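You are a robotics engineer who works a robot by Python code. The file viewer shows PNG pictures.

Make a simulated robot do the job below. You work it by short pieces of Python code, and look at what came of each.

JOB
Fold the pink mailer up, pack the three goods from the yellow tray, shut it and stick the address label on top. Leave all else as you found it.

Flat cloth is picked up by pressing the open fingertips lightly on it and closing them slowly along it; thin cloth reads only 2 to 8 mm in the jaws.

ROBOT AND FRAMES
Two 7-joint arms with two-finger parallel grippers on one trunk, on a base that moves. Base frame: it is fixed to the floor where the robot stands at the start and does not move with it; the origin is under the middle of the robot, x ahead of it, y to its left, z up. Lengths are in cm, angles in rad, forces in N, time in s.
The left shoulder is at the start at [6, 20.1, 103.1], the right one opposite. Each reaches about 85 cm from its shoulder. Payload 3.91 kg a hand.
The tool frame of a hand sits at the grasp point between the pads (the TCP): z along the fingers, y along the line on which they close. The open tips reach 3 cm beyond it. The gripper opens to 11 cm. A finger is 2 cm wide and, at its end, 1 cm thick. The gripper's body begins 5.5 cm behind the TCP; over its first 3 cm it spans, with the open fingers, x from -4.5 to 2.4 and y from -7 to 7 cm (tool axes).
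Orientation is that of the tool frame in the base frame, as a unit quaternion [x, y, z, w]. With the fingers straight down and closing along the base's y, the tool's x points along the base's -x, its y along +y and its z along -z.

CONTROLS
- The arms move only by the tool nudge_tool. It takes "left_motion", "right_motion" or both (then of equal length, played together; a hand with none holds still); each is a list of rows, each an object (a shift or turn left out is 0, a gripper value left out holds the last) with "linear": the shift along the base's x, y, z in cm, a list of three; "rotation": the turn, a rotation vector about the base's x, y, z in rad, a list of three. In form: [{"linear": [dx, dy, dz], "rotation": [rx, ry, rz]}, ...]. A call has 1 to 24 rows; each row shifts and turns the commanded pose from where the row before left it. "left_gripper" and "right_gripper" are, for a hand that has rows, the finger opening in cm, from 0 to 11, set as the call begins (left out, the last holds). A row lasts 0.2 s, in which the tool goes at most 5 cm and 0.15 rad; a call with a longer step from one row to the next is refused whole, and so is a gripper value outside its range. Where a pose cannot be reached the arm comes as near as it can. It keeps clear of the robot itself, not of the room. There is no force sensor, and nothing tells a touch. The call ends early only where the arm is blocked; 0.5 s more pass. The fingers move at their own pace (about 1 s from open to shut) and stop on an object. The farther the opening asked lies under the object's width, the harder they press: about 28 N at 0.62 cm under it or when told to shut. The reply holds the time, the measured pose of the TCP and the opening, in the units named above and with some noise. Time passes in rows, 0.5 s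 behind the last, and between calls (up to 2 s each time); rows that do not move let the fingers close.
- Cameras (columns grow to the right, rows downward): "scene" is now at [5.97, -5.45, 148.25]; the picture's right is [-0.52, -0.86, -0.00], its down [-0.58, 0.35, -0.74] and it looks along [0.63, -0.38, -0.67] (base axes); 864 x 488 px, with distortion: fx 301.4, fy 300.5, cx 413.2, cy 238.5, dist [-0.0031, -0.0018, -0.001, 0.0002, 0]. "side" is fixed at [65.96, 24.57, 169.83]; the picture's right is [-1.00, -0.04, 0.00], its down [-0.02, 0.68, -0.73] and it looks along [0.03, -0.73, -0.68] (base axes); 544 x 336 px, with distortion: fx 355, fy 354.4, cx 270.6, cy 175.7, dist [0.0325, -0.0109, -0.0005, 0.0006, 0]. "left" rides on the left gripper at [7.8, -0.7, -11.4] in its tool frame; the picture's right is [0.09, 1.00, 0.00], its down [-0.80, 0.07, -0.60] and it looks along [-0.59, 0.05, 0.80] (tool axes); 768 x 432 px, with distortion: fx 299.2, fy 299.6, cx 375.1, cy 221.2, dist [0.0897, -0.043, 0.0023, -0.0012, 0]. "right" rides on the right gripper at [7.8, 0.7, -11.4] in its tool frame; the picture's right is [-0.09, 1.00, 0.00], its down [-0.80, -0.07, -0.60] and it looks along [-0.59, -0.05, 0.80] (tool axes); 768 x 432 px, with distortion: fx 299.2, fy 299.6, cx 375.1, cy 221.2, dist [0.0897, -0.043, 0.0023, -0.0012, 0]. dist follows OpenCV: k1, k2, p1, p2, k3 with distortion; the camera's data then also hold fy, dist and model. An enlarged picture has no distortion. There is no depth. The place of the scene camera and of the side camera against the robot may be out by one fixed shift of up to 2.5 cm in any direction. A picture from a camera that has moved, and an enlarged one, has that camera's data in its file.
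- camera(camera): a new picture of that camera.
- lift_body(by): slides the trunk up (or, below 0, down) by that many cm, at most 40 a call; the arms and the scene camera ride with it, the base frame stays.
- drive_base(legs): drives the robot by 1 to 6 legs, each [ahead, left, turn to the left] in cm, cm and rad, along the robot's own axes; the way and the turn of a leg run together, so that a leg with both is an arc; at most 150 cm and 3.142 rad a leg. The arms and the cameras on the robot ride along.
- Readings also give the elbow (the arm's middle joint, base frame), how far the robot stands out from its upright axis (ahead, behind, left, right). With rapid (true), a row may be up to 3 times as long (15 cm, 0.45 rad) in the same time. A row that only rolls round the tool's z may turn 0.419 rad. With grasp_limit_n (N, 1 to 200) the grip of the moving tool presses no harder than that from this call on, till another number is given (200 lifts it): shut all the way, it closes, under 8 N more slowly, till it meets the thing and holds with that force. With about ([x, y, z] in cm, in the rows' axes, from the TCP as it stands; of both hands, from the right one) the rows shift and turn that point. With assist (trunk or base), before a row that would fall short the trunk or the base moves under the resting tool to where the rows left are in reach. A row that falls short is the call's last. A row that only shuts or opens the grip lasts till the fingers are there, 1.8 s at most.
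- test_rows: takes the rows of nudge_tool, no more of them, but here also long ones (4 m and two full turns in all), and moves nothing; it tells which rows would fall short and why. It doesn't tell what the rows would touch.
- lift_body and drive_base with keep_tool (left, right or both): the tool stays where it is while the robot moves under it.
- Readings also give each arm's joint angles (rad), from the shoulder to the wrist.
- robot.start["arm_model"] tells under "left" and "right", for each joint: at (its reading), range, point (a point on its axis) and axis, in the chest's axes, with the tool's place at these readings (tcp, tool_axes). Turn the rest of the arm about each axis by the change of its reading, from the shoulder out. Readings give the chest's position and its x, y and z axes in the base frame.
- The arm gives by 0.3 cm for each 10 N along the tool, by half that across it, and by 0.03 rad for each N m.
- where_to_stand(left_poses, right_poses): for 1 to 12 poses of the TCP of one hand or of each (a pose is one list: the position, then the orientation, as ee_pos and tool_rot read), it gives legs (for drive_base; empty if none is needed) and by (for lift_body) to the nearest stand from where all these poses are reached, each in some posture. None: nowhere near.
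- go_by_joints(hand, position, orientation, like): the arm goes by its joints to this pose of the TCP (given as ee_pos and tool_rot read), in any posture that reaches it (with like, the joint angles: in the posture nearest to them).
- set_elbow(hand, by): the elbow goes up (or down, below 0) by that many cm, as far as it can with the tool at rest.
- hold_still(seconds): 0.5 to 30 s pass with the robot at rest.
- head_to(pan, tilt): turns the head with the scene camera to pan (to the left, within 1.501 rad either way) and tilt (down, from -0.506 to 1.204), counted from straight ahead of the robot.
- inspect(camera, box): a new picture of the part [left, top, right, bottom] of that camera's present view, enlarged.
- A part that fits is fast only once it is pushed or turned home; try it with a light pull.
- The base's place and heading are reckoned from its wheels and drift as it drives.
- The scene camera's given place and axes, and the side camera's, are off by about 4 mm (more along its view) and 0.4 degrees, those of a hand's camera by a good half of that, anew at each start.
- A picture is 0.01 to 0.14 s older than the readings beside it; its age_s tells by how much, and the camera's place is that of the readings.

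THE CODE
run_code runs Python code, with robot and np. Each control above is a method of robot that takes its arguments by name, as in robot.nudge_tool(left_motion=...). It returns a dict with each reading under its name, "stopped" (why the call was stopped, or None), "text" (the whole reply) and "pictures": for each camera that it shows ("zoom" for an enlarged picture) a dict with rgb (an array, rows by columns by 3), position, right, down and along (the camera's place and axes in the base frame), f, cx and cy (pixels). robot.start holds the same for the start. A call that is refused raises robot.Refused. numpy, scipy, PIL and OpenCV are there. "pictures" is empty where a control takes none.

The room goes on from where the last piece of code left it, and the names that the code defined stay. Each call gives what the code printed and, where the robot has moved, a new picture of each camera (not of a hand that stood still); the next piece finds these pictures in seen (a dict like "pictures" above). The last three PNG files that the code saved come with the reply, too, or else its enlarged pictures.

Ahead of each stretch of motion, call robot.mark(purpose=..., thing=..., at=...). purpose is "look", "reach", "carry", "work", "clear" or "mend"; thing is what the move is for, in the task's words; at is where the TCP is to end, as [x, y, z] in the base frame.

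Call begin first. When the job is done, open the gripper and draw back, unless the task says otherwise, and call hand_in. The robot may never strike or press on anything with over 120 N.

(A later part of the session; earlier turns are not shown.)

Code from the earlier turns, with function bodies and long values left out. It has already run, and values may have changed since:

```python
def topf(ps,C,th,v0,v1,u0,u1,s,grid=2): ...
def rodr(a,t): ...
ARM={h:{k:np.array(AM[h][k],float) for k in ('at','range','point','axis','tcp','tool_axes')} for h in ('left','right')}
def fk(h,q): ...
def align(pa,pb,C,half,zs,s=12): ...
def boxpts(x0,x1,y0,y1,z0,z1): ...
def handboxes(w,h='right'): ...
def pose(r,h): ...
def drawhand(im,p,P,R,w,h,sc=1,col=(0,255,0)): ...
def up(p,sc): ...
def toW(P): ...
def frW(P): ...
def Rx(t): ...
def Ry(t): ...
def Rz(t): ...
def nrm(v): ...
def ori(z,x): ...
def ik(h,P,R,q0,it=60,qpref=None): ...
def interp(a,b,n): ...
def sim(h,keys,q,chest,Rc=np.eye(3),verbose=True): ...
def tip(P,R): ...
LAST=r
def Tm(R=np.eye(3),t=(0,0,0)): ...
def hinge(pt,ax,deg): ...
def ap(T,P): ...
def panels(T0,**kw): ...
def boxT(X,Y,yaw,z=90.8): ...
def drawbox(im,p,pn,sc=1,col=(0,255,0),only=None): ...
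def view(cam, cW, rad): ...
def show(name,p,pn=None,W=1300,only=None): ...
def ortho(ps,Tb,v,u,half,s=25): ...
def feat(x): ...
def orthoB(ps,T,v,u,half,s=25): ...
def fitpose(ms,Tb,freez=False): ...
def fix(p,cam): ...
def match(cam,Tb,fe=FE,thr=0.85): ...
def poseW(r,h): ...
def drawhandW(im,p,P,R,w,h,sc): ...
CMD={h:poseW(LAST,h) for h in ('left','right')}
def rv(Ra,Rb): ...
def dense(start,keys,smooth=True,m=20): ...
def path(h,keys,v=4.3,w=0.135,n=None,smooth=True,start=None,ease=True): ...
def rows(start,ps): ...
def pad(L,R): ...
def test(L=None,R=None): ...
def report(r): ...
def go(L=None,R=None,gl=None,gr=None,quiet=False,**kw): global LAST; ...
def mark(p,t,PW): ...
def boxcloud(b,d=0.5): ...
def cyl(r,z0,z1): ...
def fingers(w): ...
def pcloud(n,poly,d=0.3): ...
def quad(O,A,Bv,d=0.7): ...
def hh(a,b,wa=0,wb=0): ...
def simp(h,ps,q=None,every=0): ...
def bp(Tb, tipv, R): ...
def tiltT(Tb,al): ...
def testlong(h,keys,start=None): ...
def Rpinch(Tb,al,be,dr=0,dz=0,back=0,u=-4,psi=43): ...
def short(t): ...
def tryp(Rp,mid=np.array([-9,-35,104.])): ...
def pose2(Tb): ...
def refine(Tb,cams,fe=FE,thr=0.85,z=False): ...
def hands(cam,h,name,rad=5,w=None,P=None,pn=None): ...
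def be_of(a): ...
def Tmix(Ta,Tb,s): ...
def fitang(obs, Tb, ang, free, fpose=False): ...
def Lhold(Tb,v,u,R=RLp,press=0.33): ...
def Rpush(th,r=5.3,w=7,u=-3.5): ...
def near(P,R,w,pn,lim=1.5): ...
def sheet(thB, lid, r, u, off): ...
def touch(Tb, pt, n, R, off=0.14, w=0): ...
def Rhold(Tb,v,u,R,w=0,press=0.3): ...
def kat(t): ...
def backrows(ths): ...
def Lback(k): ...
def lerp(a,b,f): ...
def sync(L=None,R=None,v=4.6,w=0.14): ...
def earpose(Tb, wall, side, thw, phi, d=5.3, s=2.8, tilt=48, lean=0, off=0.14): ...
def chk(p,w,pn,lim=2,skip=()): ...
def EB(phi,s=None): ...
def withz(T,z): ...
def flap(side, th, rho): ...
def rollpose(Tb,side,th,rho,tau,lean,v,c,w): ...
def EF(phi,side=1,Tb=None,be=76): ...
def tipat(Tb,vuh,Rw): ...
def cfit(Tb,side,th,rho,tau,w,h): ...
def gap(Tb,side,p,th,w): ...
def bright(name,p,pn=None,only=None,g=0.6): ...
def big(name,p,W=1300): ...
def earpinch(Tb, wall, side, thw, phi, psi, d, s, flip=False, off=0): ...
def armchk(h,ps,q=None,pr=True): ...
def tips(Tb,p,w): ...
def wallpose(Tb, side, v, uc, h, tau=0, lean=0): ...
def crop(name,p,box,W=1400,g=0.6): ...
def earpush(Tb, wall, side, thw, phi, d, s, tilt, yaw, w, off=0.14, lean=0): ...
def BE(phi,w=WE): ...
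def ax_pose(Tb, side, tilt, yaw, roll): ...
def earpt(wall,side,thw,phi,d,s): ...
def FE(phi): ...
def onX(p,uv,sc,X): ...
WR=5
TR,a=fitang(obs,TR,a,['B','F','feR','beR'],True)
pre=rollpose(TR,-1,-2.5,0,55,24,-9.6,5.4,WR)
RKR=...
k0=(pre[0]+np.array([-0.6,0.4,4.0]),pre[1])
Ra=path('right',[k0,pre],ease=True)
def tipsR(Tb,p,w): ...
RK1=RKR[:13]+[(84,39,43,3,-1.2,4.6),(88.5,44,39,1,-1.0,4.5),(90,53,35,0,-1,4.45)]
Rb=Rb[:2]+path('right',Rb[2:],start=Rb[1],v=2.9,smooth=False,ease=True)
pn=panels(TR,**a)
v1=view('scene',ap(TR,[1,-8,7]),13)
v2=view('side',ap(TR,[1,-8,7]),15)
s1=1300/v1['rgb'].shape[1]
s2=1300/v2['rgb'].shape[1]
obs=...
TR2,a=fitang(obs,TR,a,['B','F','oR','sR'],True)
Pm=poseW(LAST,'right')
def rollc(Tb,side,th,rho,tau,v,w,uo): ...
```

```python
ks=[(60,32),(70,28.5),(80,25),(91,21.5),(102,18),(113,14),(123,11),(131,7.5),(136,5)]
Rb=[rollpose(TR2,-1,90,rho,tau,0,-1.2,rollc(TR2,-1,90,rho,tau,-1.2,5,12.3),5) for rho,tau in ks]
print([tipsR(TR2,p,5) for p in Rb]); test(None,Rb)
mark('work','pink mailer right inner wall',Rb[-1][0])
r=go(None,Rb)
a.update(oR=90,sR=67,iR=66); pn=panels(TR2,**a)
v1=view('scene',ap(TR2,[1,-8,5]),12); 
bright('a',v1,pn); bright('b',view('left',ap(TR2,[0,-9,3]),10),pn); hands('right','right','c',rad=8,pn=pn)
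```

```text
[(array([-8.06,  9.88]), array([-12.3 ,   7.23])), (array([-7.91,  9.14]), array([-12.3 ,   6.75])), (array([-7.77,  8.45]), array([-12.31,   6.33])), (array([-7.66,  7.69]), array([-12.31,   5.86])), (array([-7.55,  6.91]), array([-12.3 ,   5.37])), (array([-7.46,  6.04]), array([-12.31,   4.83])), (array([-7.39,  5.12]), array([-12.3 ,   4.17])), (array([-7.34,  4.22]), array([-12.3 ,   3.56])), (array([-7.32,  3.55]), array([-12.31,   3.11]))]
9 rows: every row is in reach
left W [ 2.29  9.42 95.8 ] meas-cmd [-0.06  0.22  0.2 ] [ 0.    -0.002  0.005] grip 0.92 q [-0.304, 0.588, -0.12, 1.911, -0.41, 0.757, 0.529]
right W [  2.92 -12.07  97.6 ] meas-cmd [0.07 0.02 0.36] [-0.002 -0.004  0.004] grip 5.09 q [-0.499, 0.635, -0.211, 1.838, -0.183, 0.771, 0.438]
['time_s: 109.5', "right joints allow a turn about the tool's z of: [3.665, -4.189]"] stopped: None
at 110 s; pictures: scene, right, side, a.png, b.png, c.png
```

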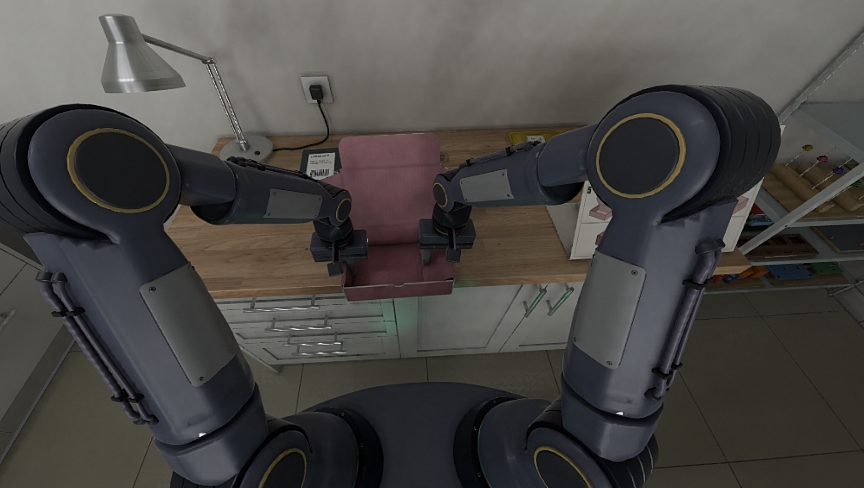

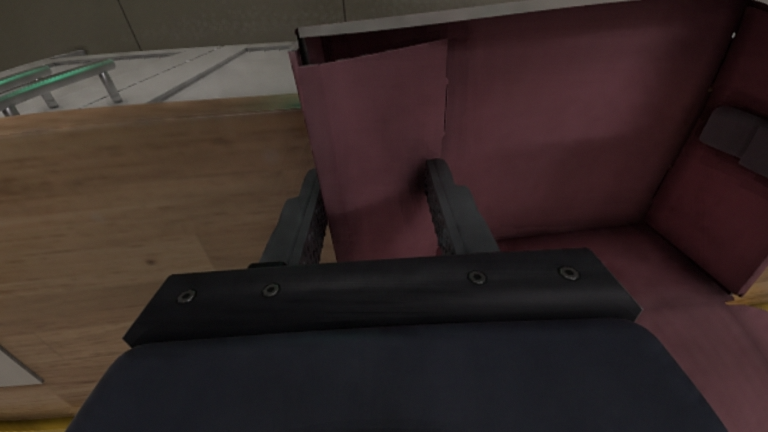

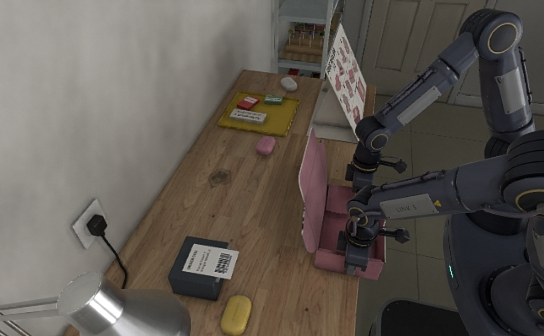

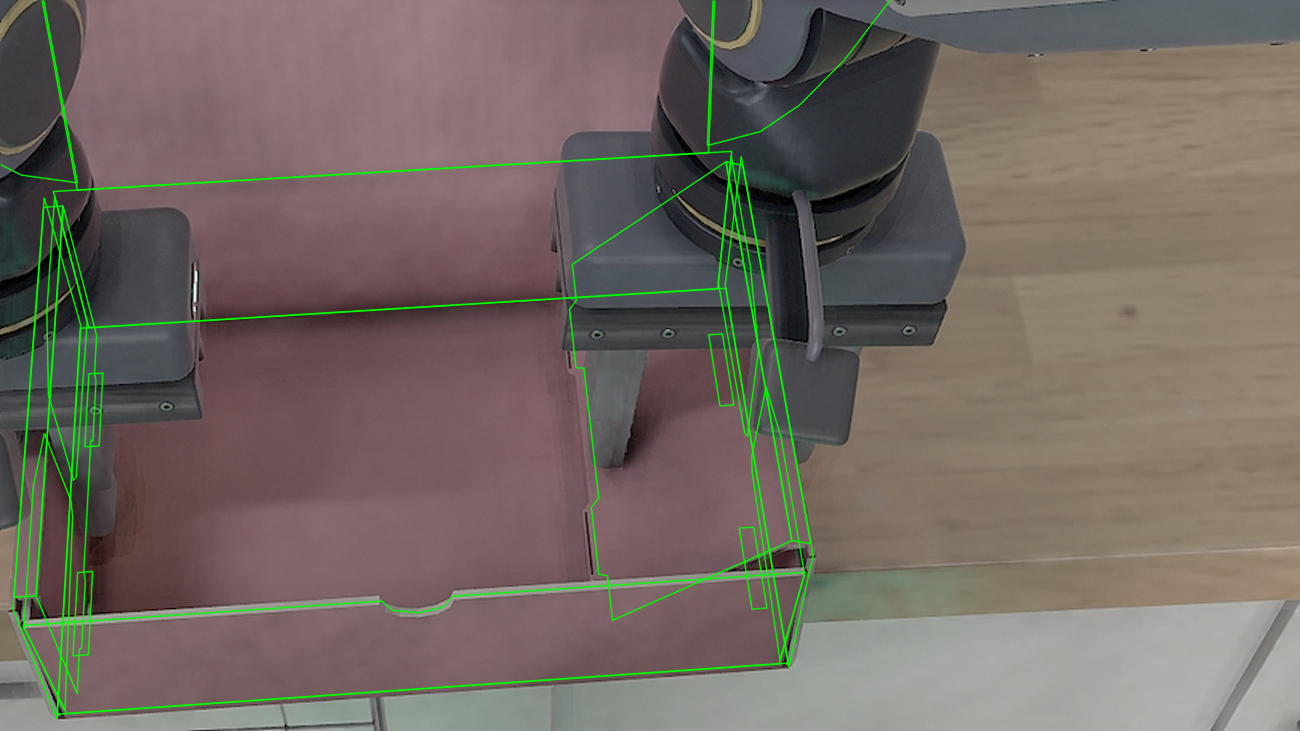

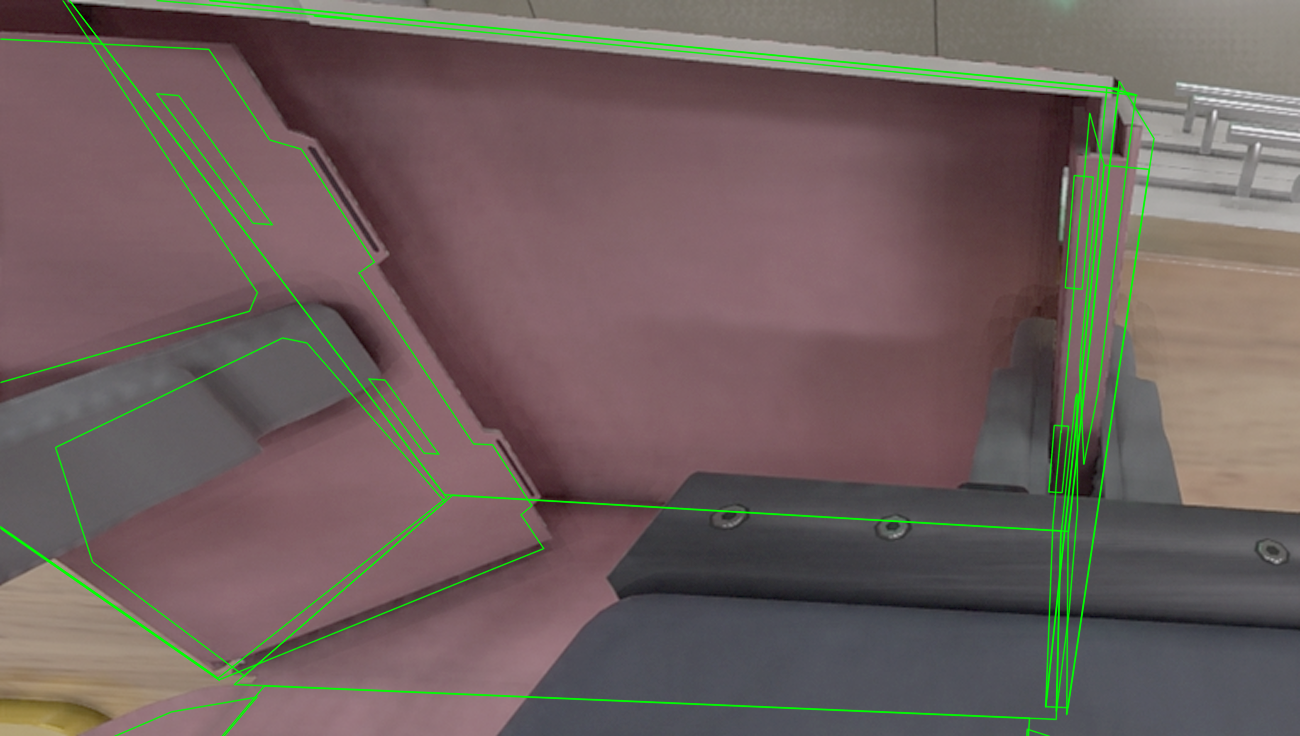

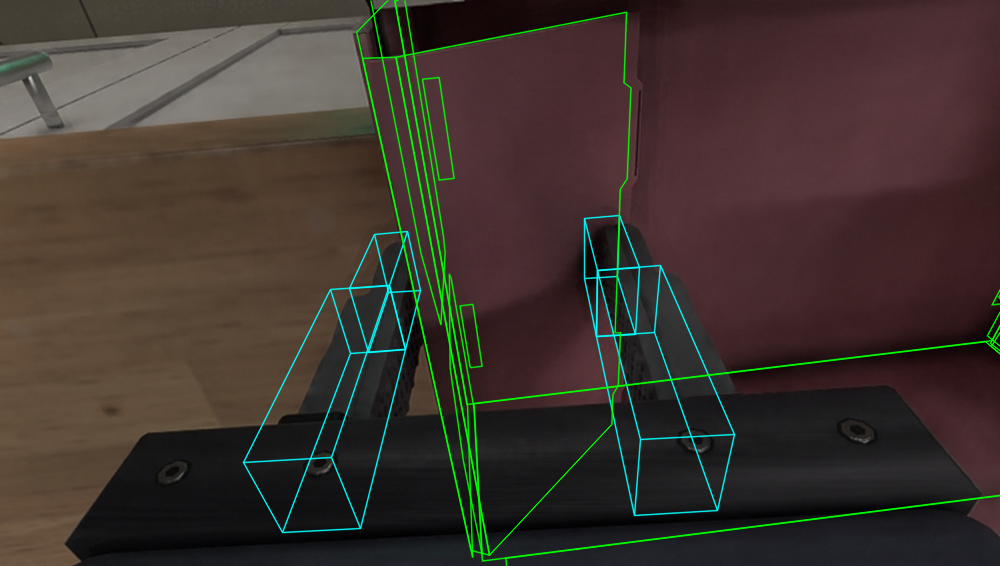

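```python
vR=-1.2
keys=[wallpose(TR2,-1,vR,uc,h,tau) for uc,h,tau in [(10.55,3.2,4),(10.8,2.7,1.5),(10.8,2.1,0),(10.8,1.7,0)]]
mark('work','pink mailer right inner wall',wallpose(TR2,-1,vR,11.6,2.1)[0])
r=go(None,keys,gr=2.7)
keys=[wallpose(TR2,-1,vR,uc,h,0) for uc,h in [(11.1,1.9),(11.5,2.1),(11.6,2.1),(11.6,2.1)]]
r=go(None,keys,gr=0)
a.update(oR=90,sR=80,iR=100); pn=panels(TR2,**a)
bright('a',view('scene',ap(TR2,[-3,-9,4]),7)); bright('b',view('left',ap(TR2,[0,-11,1]),7),g=0.5); bright('c',view('right',ap(TR2,[-4,-11,4]),6))
```

```text
left W [ 2.28  9.45 95.8 ] meas-cmd [-0.07  0.25  0.2 ] [ 0.002 -0.002  0.001] grip 0.92 q [-0.302, 0.588, -0.12, 1.911, -0.412, 0.757, 0.527]
right W [  2.9  -12.72  95.95] meas-cmd [0.02 0.09 0.33] [-0.007  0.007 -0.002] grip 2.85 q [-0.545, 0.691, -0.262, 1.827, -0.239, 0.778, 0.497]
['time_s: 110.6', "right joints allow a turn about the tool's z of: [3.491, -4.189]"] stopped: None
left W [ 2.29  9.4  95.8 ] meas-cmd [-0.06  0.2   0.2 ] [-0.002 -0.     0.003] grip 0.91 q [-0.3, 0.588, -0.119, 1.911, -0.408, 0.756, 0.525]
right W [  2.74 -13.37  96.31] meas-cmd [-0.15  0.24  0.29] [ 0.006  0.001 -0.006] grip 1.49 q [-0.527, 0.668, -0.262, 1.841, -0.239, 0.77, 0.478]
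['time_s: 111.9', "right joints allow a turn about the tool's z of: [3.665, -4.014]"] stopped: None
at 112 s; pictures: scene, right, side, a.png, b.png, c.png
```

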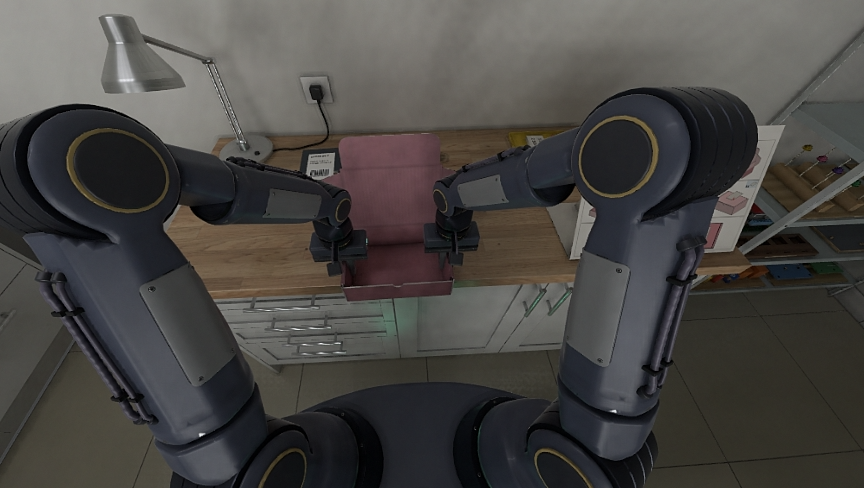

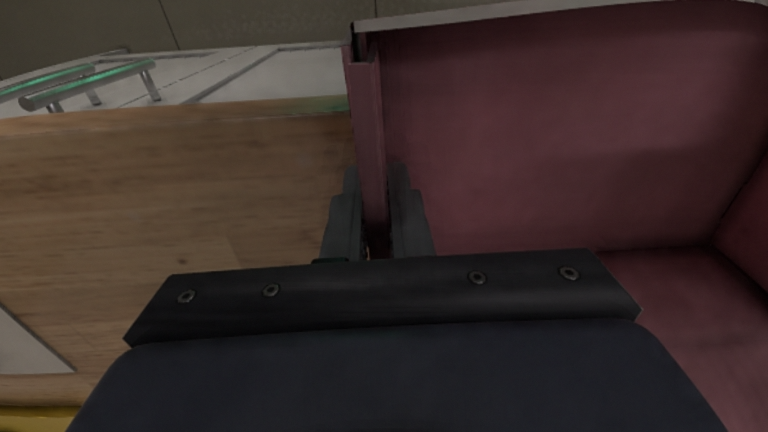

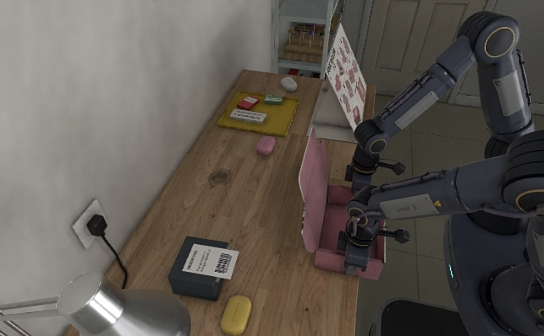

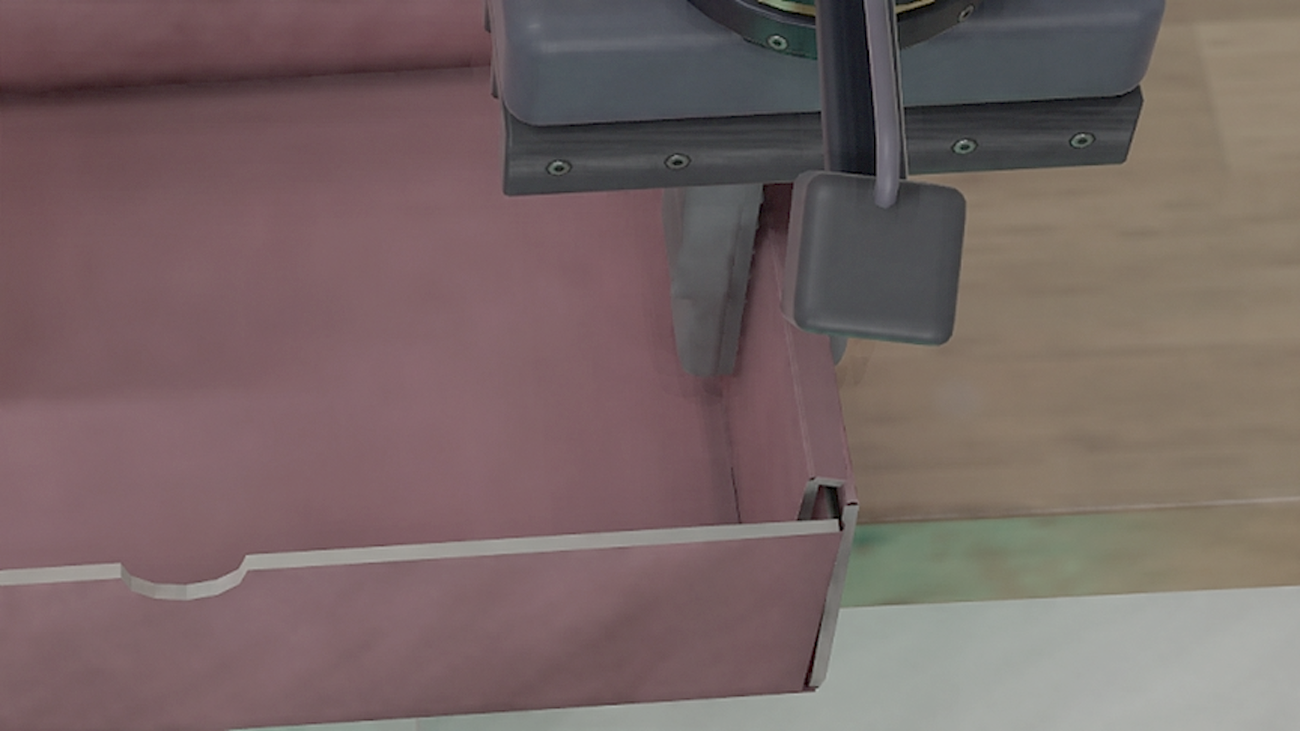

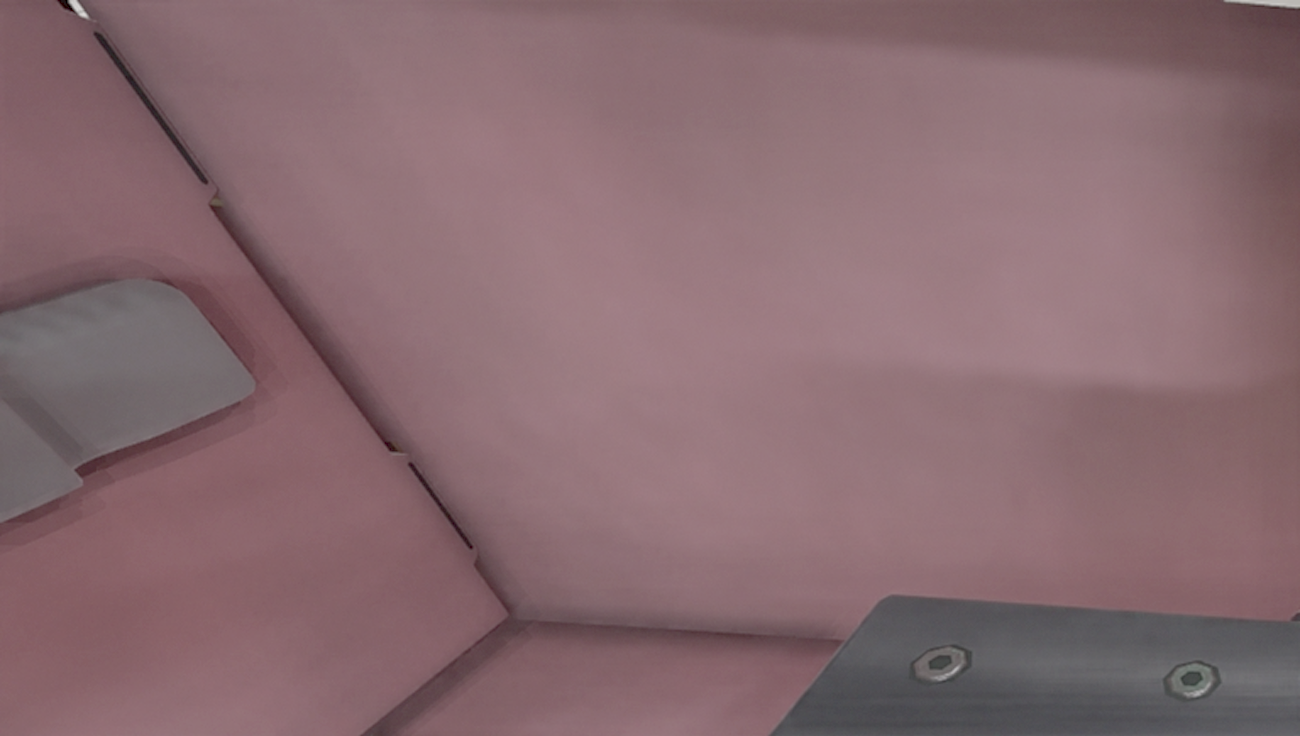

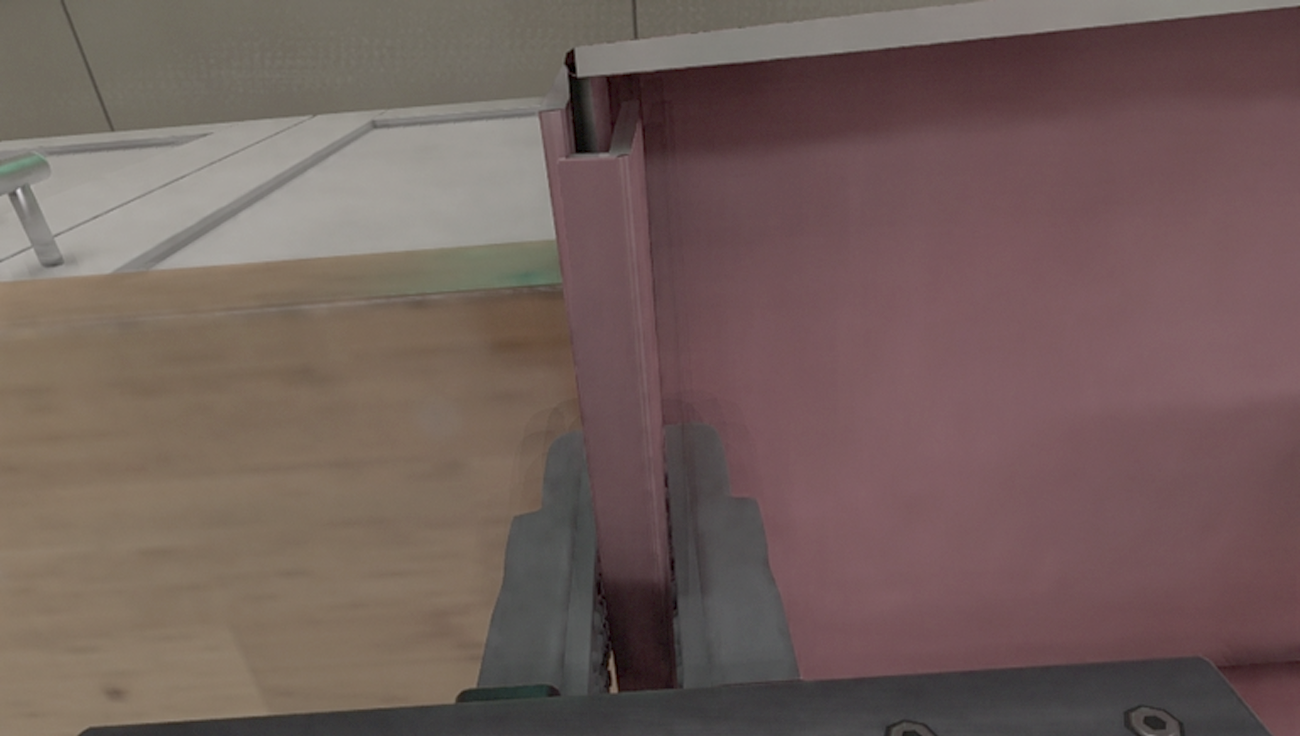

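```python
keys=[wallpose(TR2,-1,vR,uc,h,0) for uc,h in [(11.8,2.3),(11.95,2.45),(11.9,2.45),(11.65,2.4)]]
r=go(None,keys)
bright('a',view('scene',ap(TR2,[-3,-9,4]),7)); bright('b',view('left',ap(TR2,[0,-11,1]),7),g=0.5)
```

```text
left W [ 2.36  9.47 95.8 ] meas-cmd [0.01 0.27 0.2 ] [-0.002 -0.     0.003] grip 0.91 q [-0.3, 0.586, -0.119, 1.913, -0.41, 0.756, 0.524]
right W [  2.96 -13.55  96.59] meas-cmd [0.07 0.11 0.27] [-0.008  0.003 -0.002] grip 0.87 q [-0.538, 0.667, -0.269, 1.84, -0.246, 0.784, 0.485]
['time_s: 113.2', "right joints allow a turn about the tool's z of: [3.665, -4.014]"] stopped: None
at 113 s; pictures: scene, side, a.png, b.png
```

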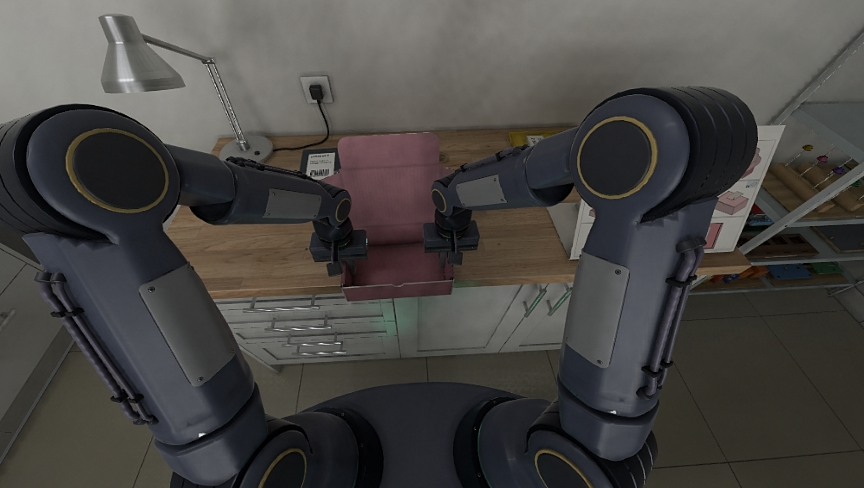

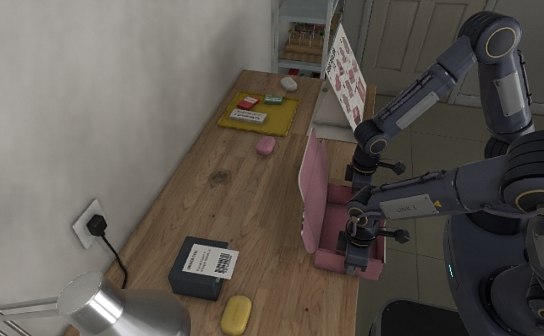

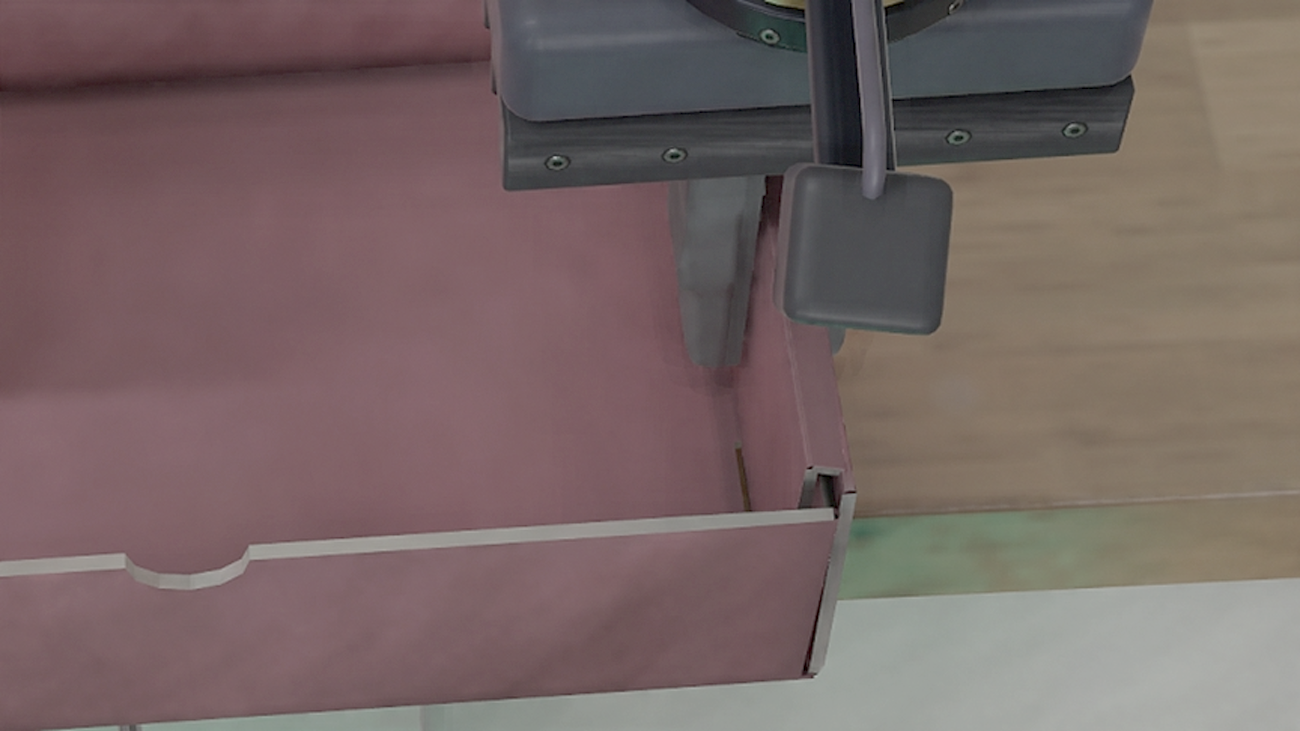

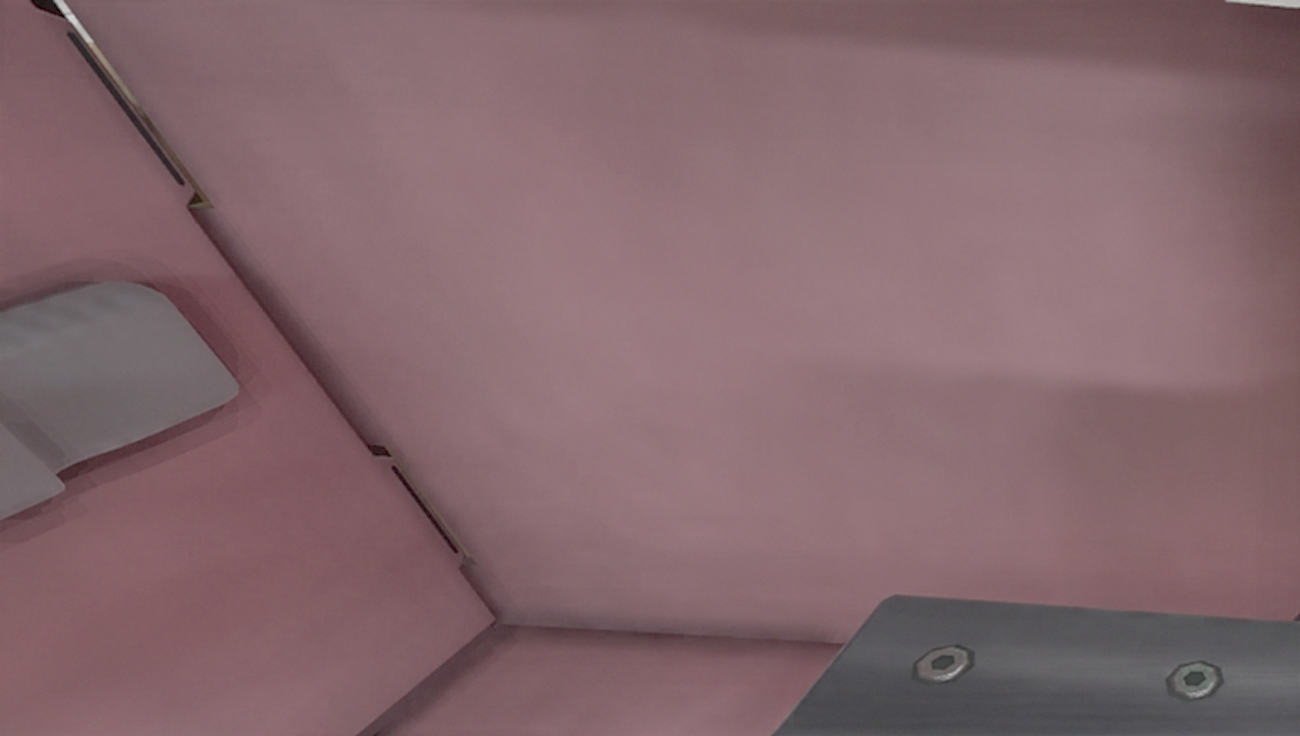

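```python
keys=[wallpose(TR2,-1,vR,uc,h,0) for uc,h in [(11.65,2.3),(11.65,1.9),(11.65,1.4),(11.65,0.9),(11.65,0.65)]]
mark('work','pink mailer right inner wall tabs',keys[-1][0])
r=go(None,keys,grasp_limit_n=14)
bright('a',view('scene',ap(TR2,[-3,-9,4]),7)); bright('b',view('left',ap(TR2,[0,-11,1]),7),g=0.5); bright('c',view('right',ap(TR2,[0,11,1]),7),g=0.45)
```

```text
left W [ 2.32  9.5  95.8 ] meas-cmd [-0.03  0.3   0.2 ] [0.002 0.    0.005] grip 0.91 q [-0.302, 0.588, -0.12, 1.909, -0.412, 0.759, 0.527]
right W [  3.11 -13.58  95.31] meas-cmd [0.22 0.07 0.74] [-0.006 -0.003 -0.002] grip 0.95 q [-0.529, 0.695, -0.271, 1.845, -0.251, 0.742, 0.489]
['time_s: 114.9', "right joints allow a turn about the tool's z of: [3.665, -4.014]"] stopped: None
at 115 s; pictures: scene, right, side, a.png, b.png, c.png
```

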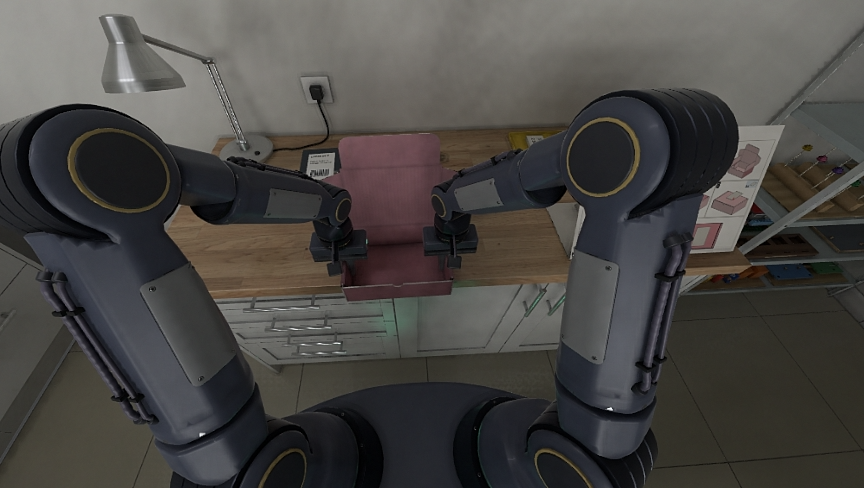

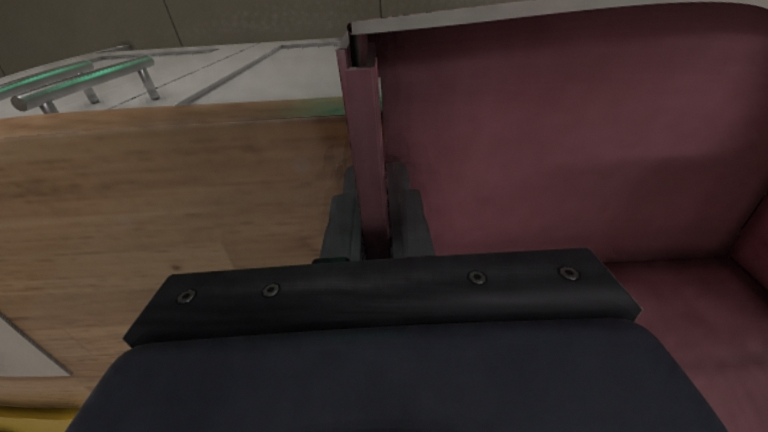

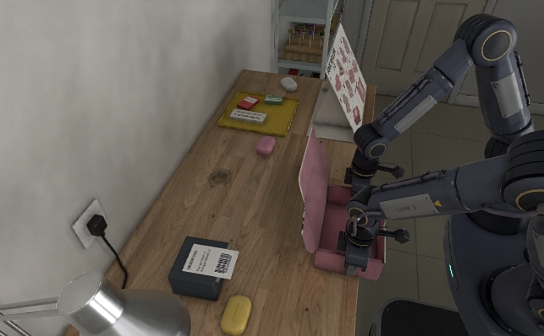

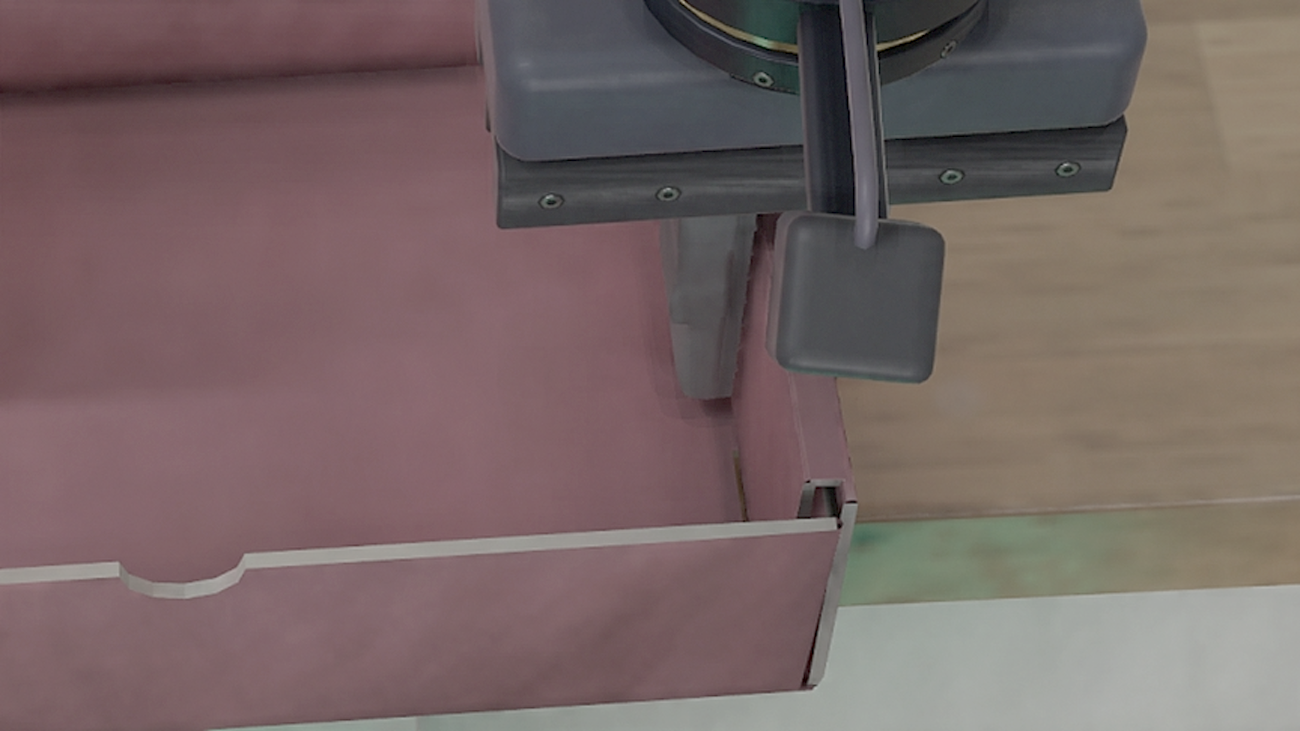

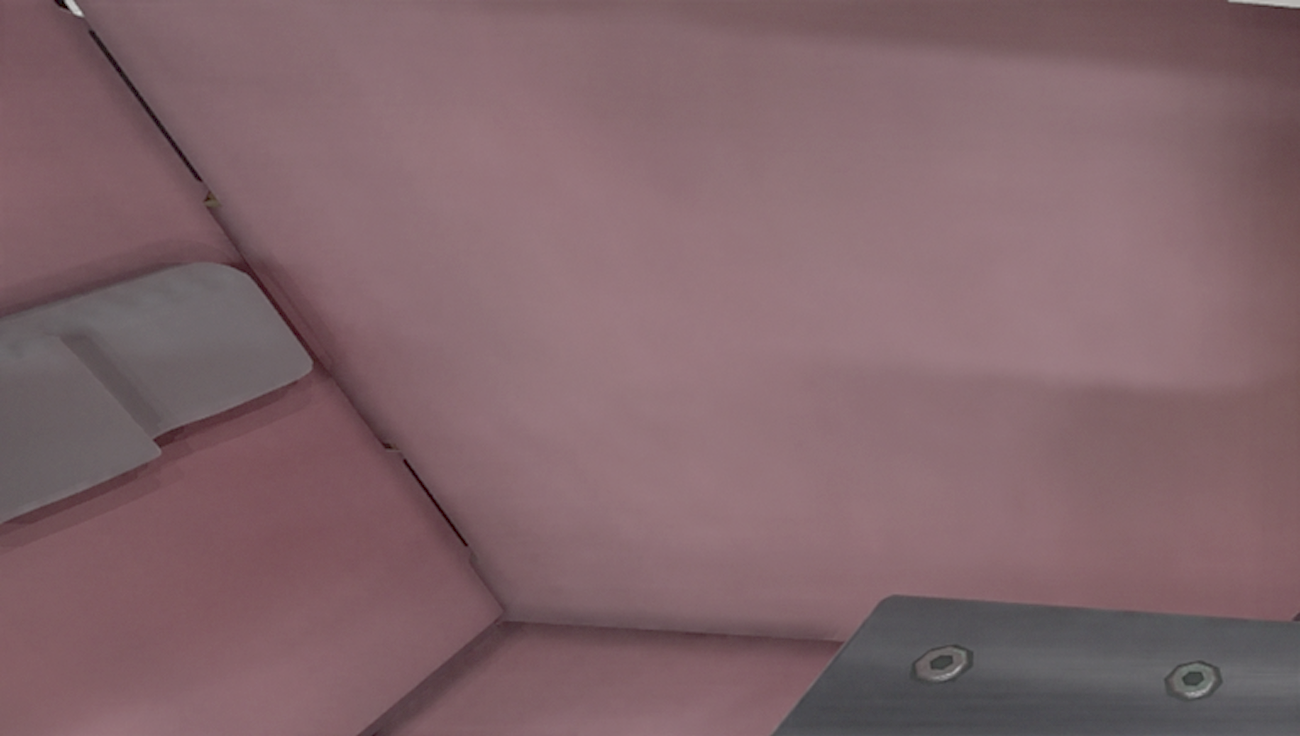

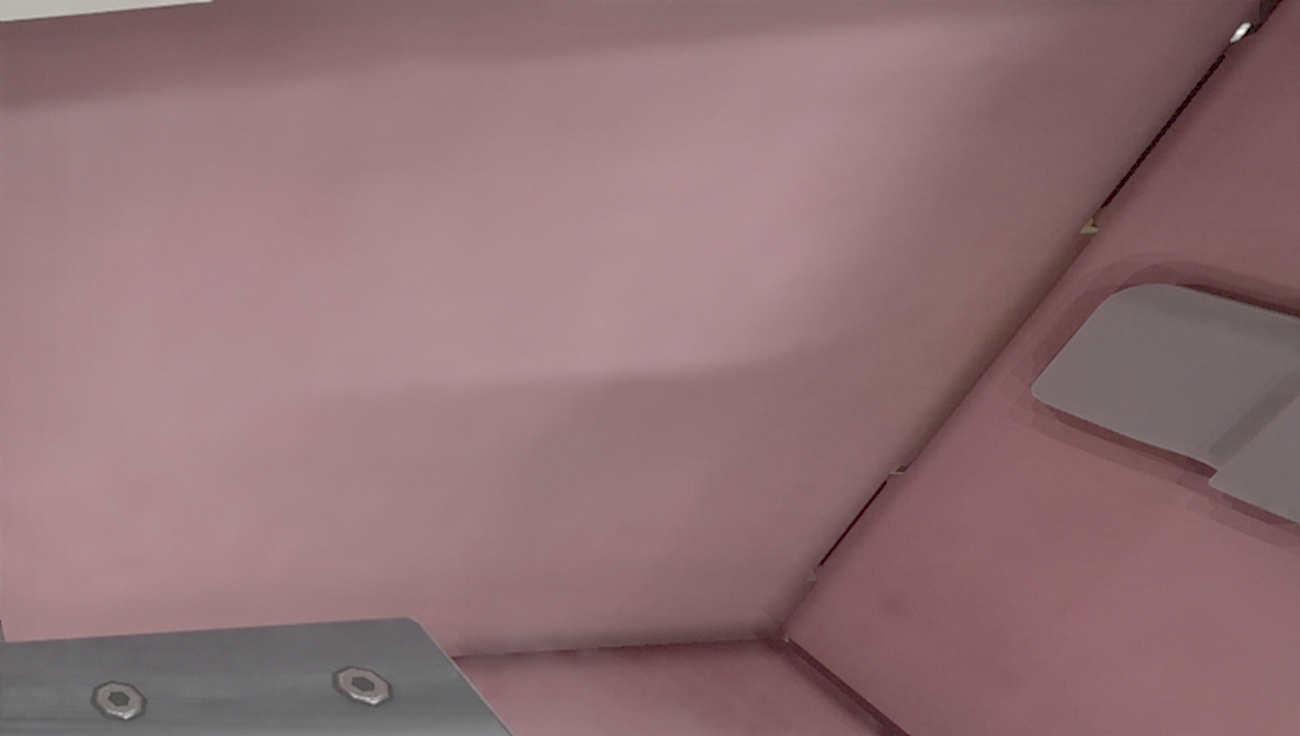

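```python
bright('a',view('left',ap(TR2,[-3,-11,0]),2.6),g=0.45); bright('b',view('right',ap(TR2,[-3,11,0]),2.6),g=0.35); bright('c',view('right',ap(TR2,[3,11,0]),2.6),g=0.35)
```

```text
at 115 s; pictures: a.png, b.png, c.png
```

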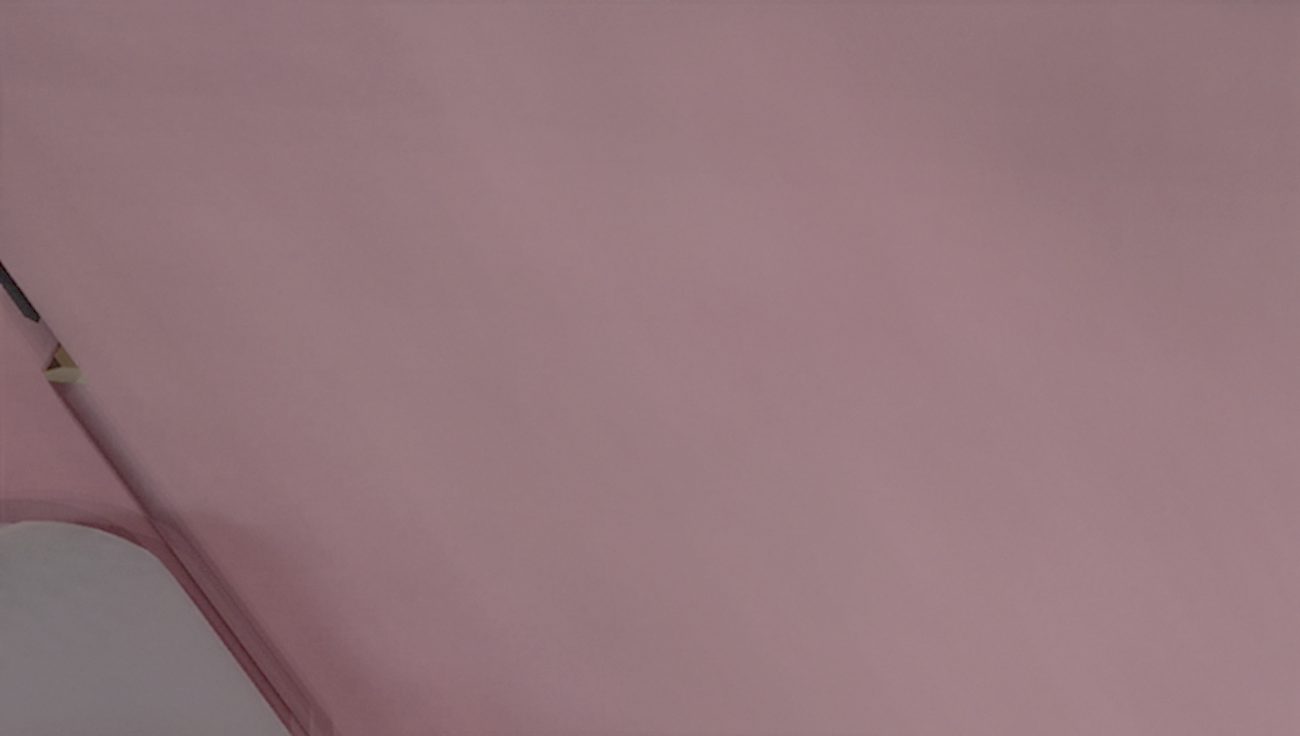

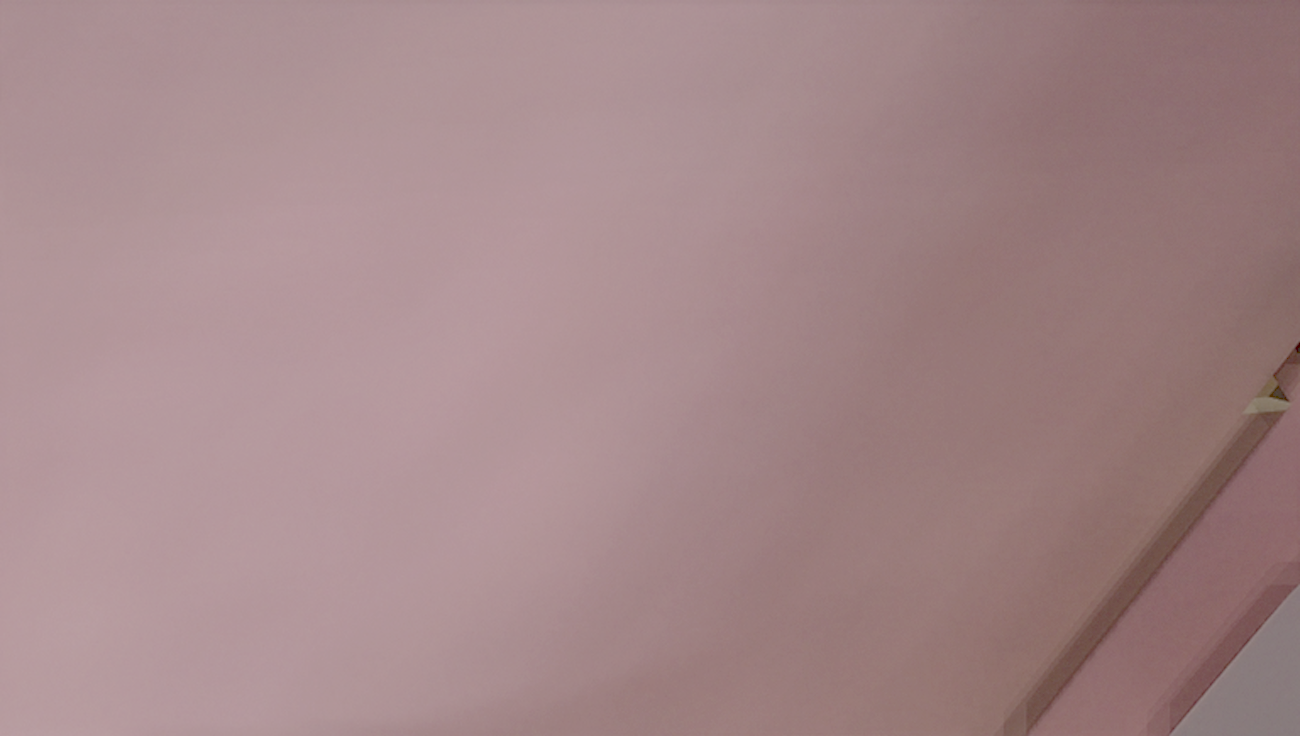

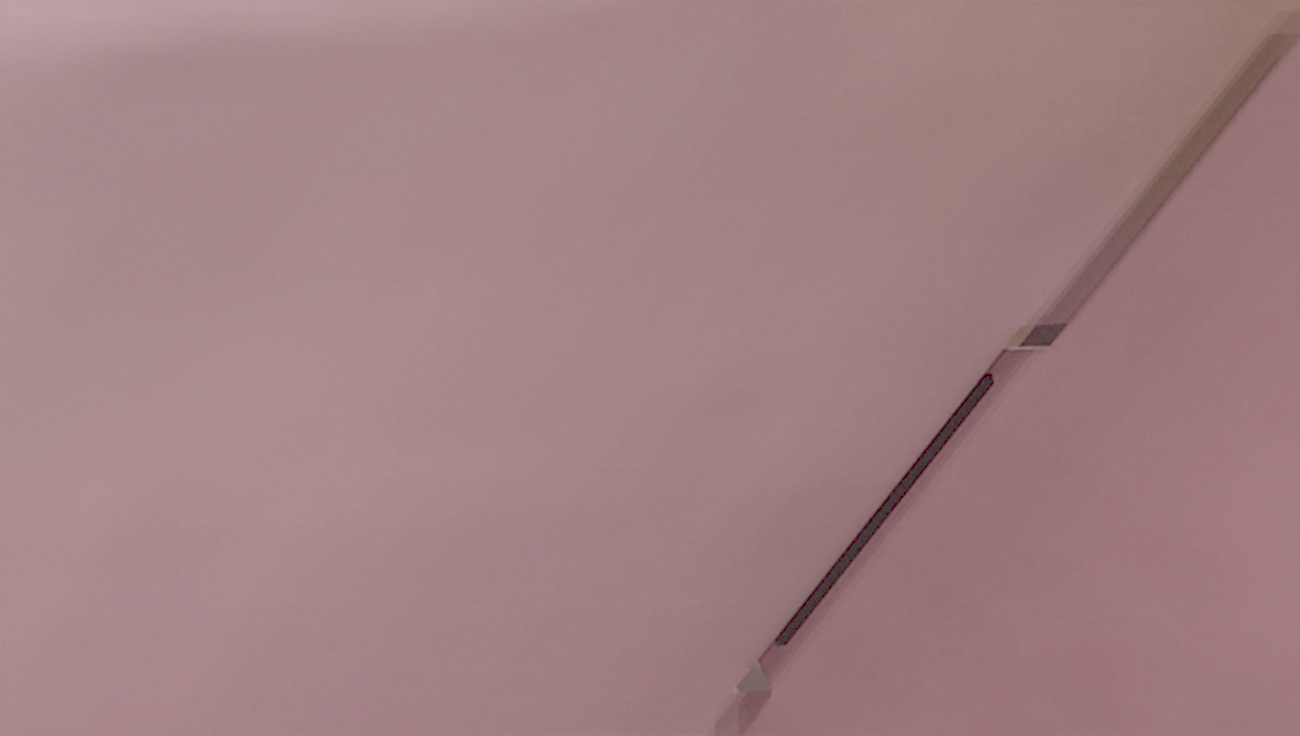

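```python
for b_ in [(78,-93),(79,-103),(69,-105)]: print(toW(np.array([*b_,90.85])).round(1))
g2=view('side',toW(np.array([76,-99,92.])),13); bright('a',g2,g=0.8)
g1=view('scene',toW(np.array([76,-99,92.])),15); bright('b',g1,g=0.8)
print(toW(LAST['chest position']), toW(g2['position']), toW(g1['position']))
for h in ('left','right'):
    print(h,ARM[h]['range'].round(2).tolist(),ARM[h]['point'].round(1).tolist(),ARM[h]['tcp'])
```

```text
[ 47.7 -51.3  90.8]
[ 50.8 -60.8  90.8]
[ 41.5 -65.   90.8]
[-40.19174956  -4.96140393 110.53      ] [  9.44984723  61.46761727 169.83      ] [-34.94171788  -3.81041055 154.16551403]
left [[-2.25, 2.25], [-1.47, 2.06], [-2.57, 2.57], [0.03, 2.65], [-2.86, 2.86], [-2.01, 2.01], [-3.0, 3.0]] [[5.9, 14.7, -15.1], [5.9, 20.2, 0.0], [9.0, 20.4, 9.6], [16.3, 20.9, 32.2], [23.1, 13.5, 32.2], [37.4, -2.2, 32.4], [37.4, -2.2, 25.4]] [37.42 -2.18 11.86]
right [[-2.25, 2.25], [-1.47, 2.06], [-2.57, 2.57], [0.03, 2.65], [-2.86, 2.86], [-2.01, 2.01], [-3.0, 3.0]] [[5.9, -14.6, -15.1], [5.9, -20.0, 0.0], [5.1, -23.3, 9.6], [3.2, -30.9, 31.9], [12.8, -33.4, 31.7], [33.4, -38.7, 31.2], [33.4, -38.7, 24.2]] [ 33.41 -38.69  10.74]
at 115 s; pictures: a.png, b.png
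```

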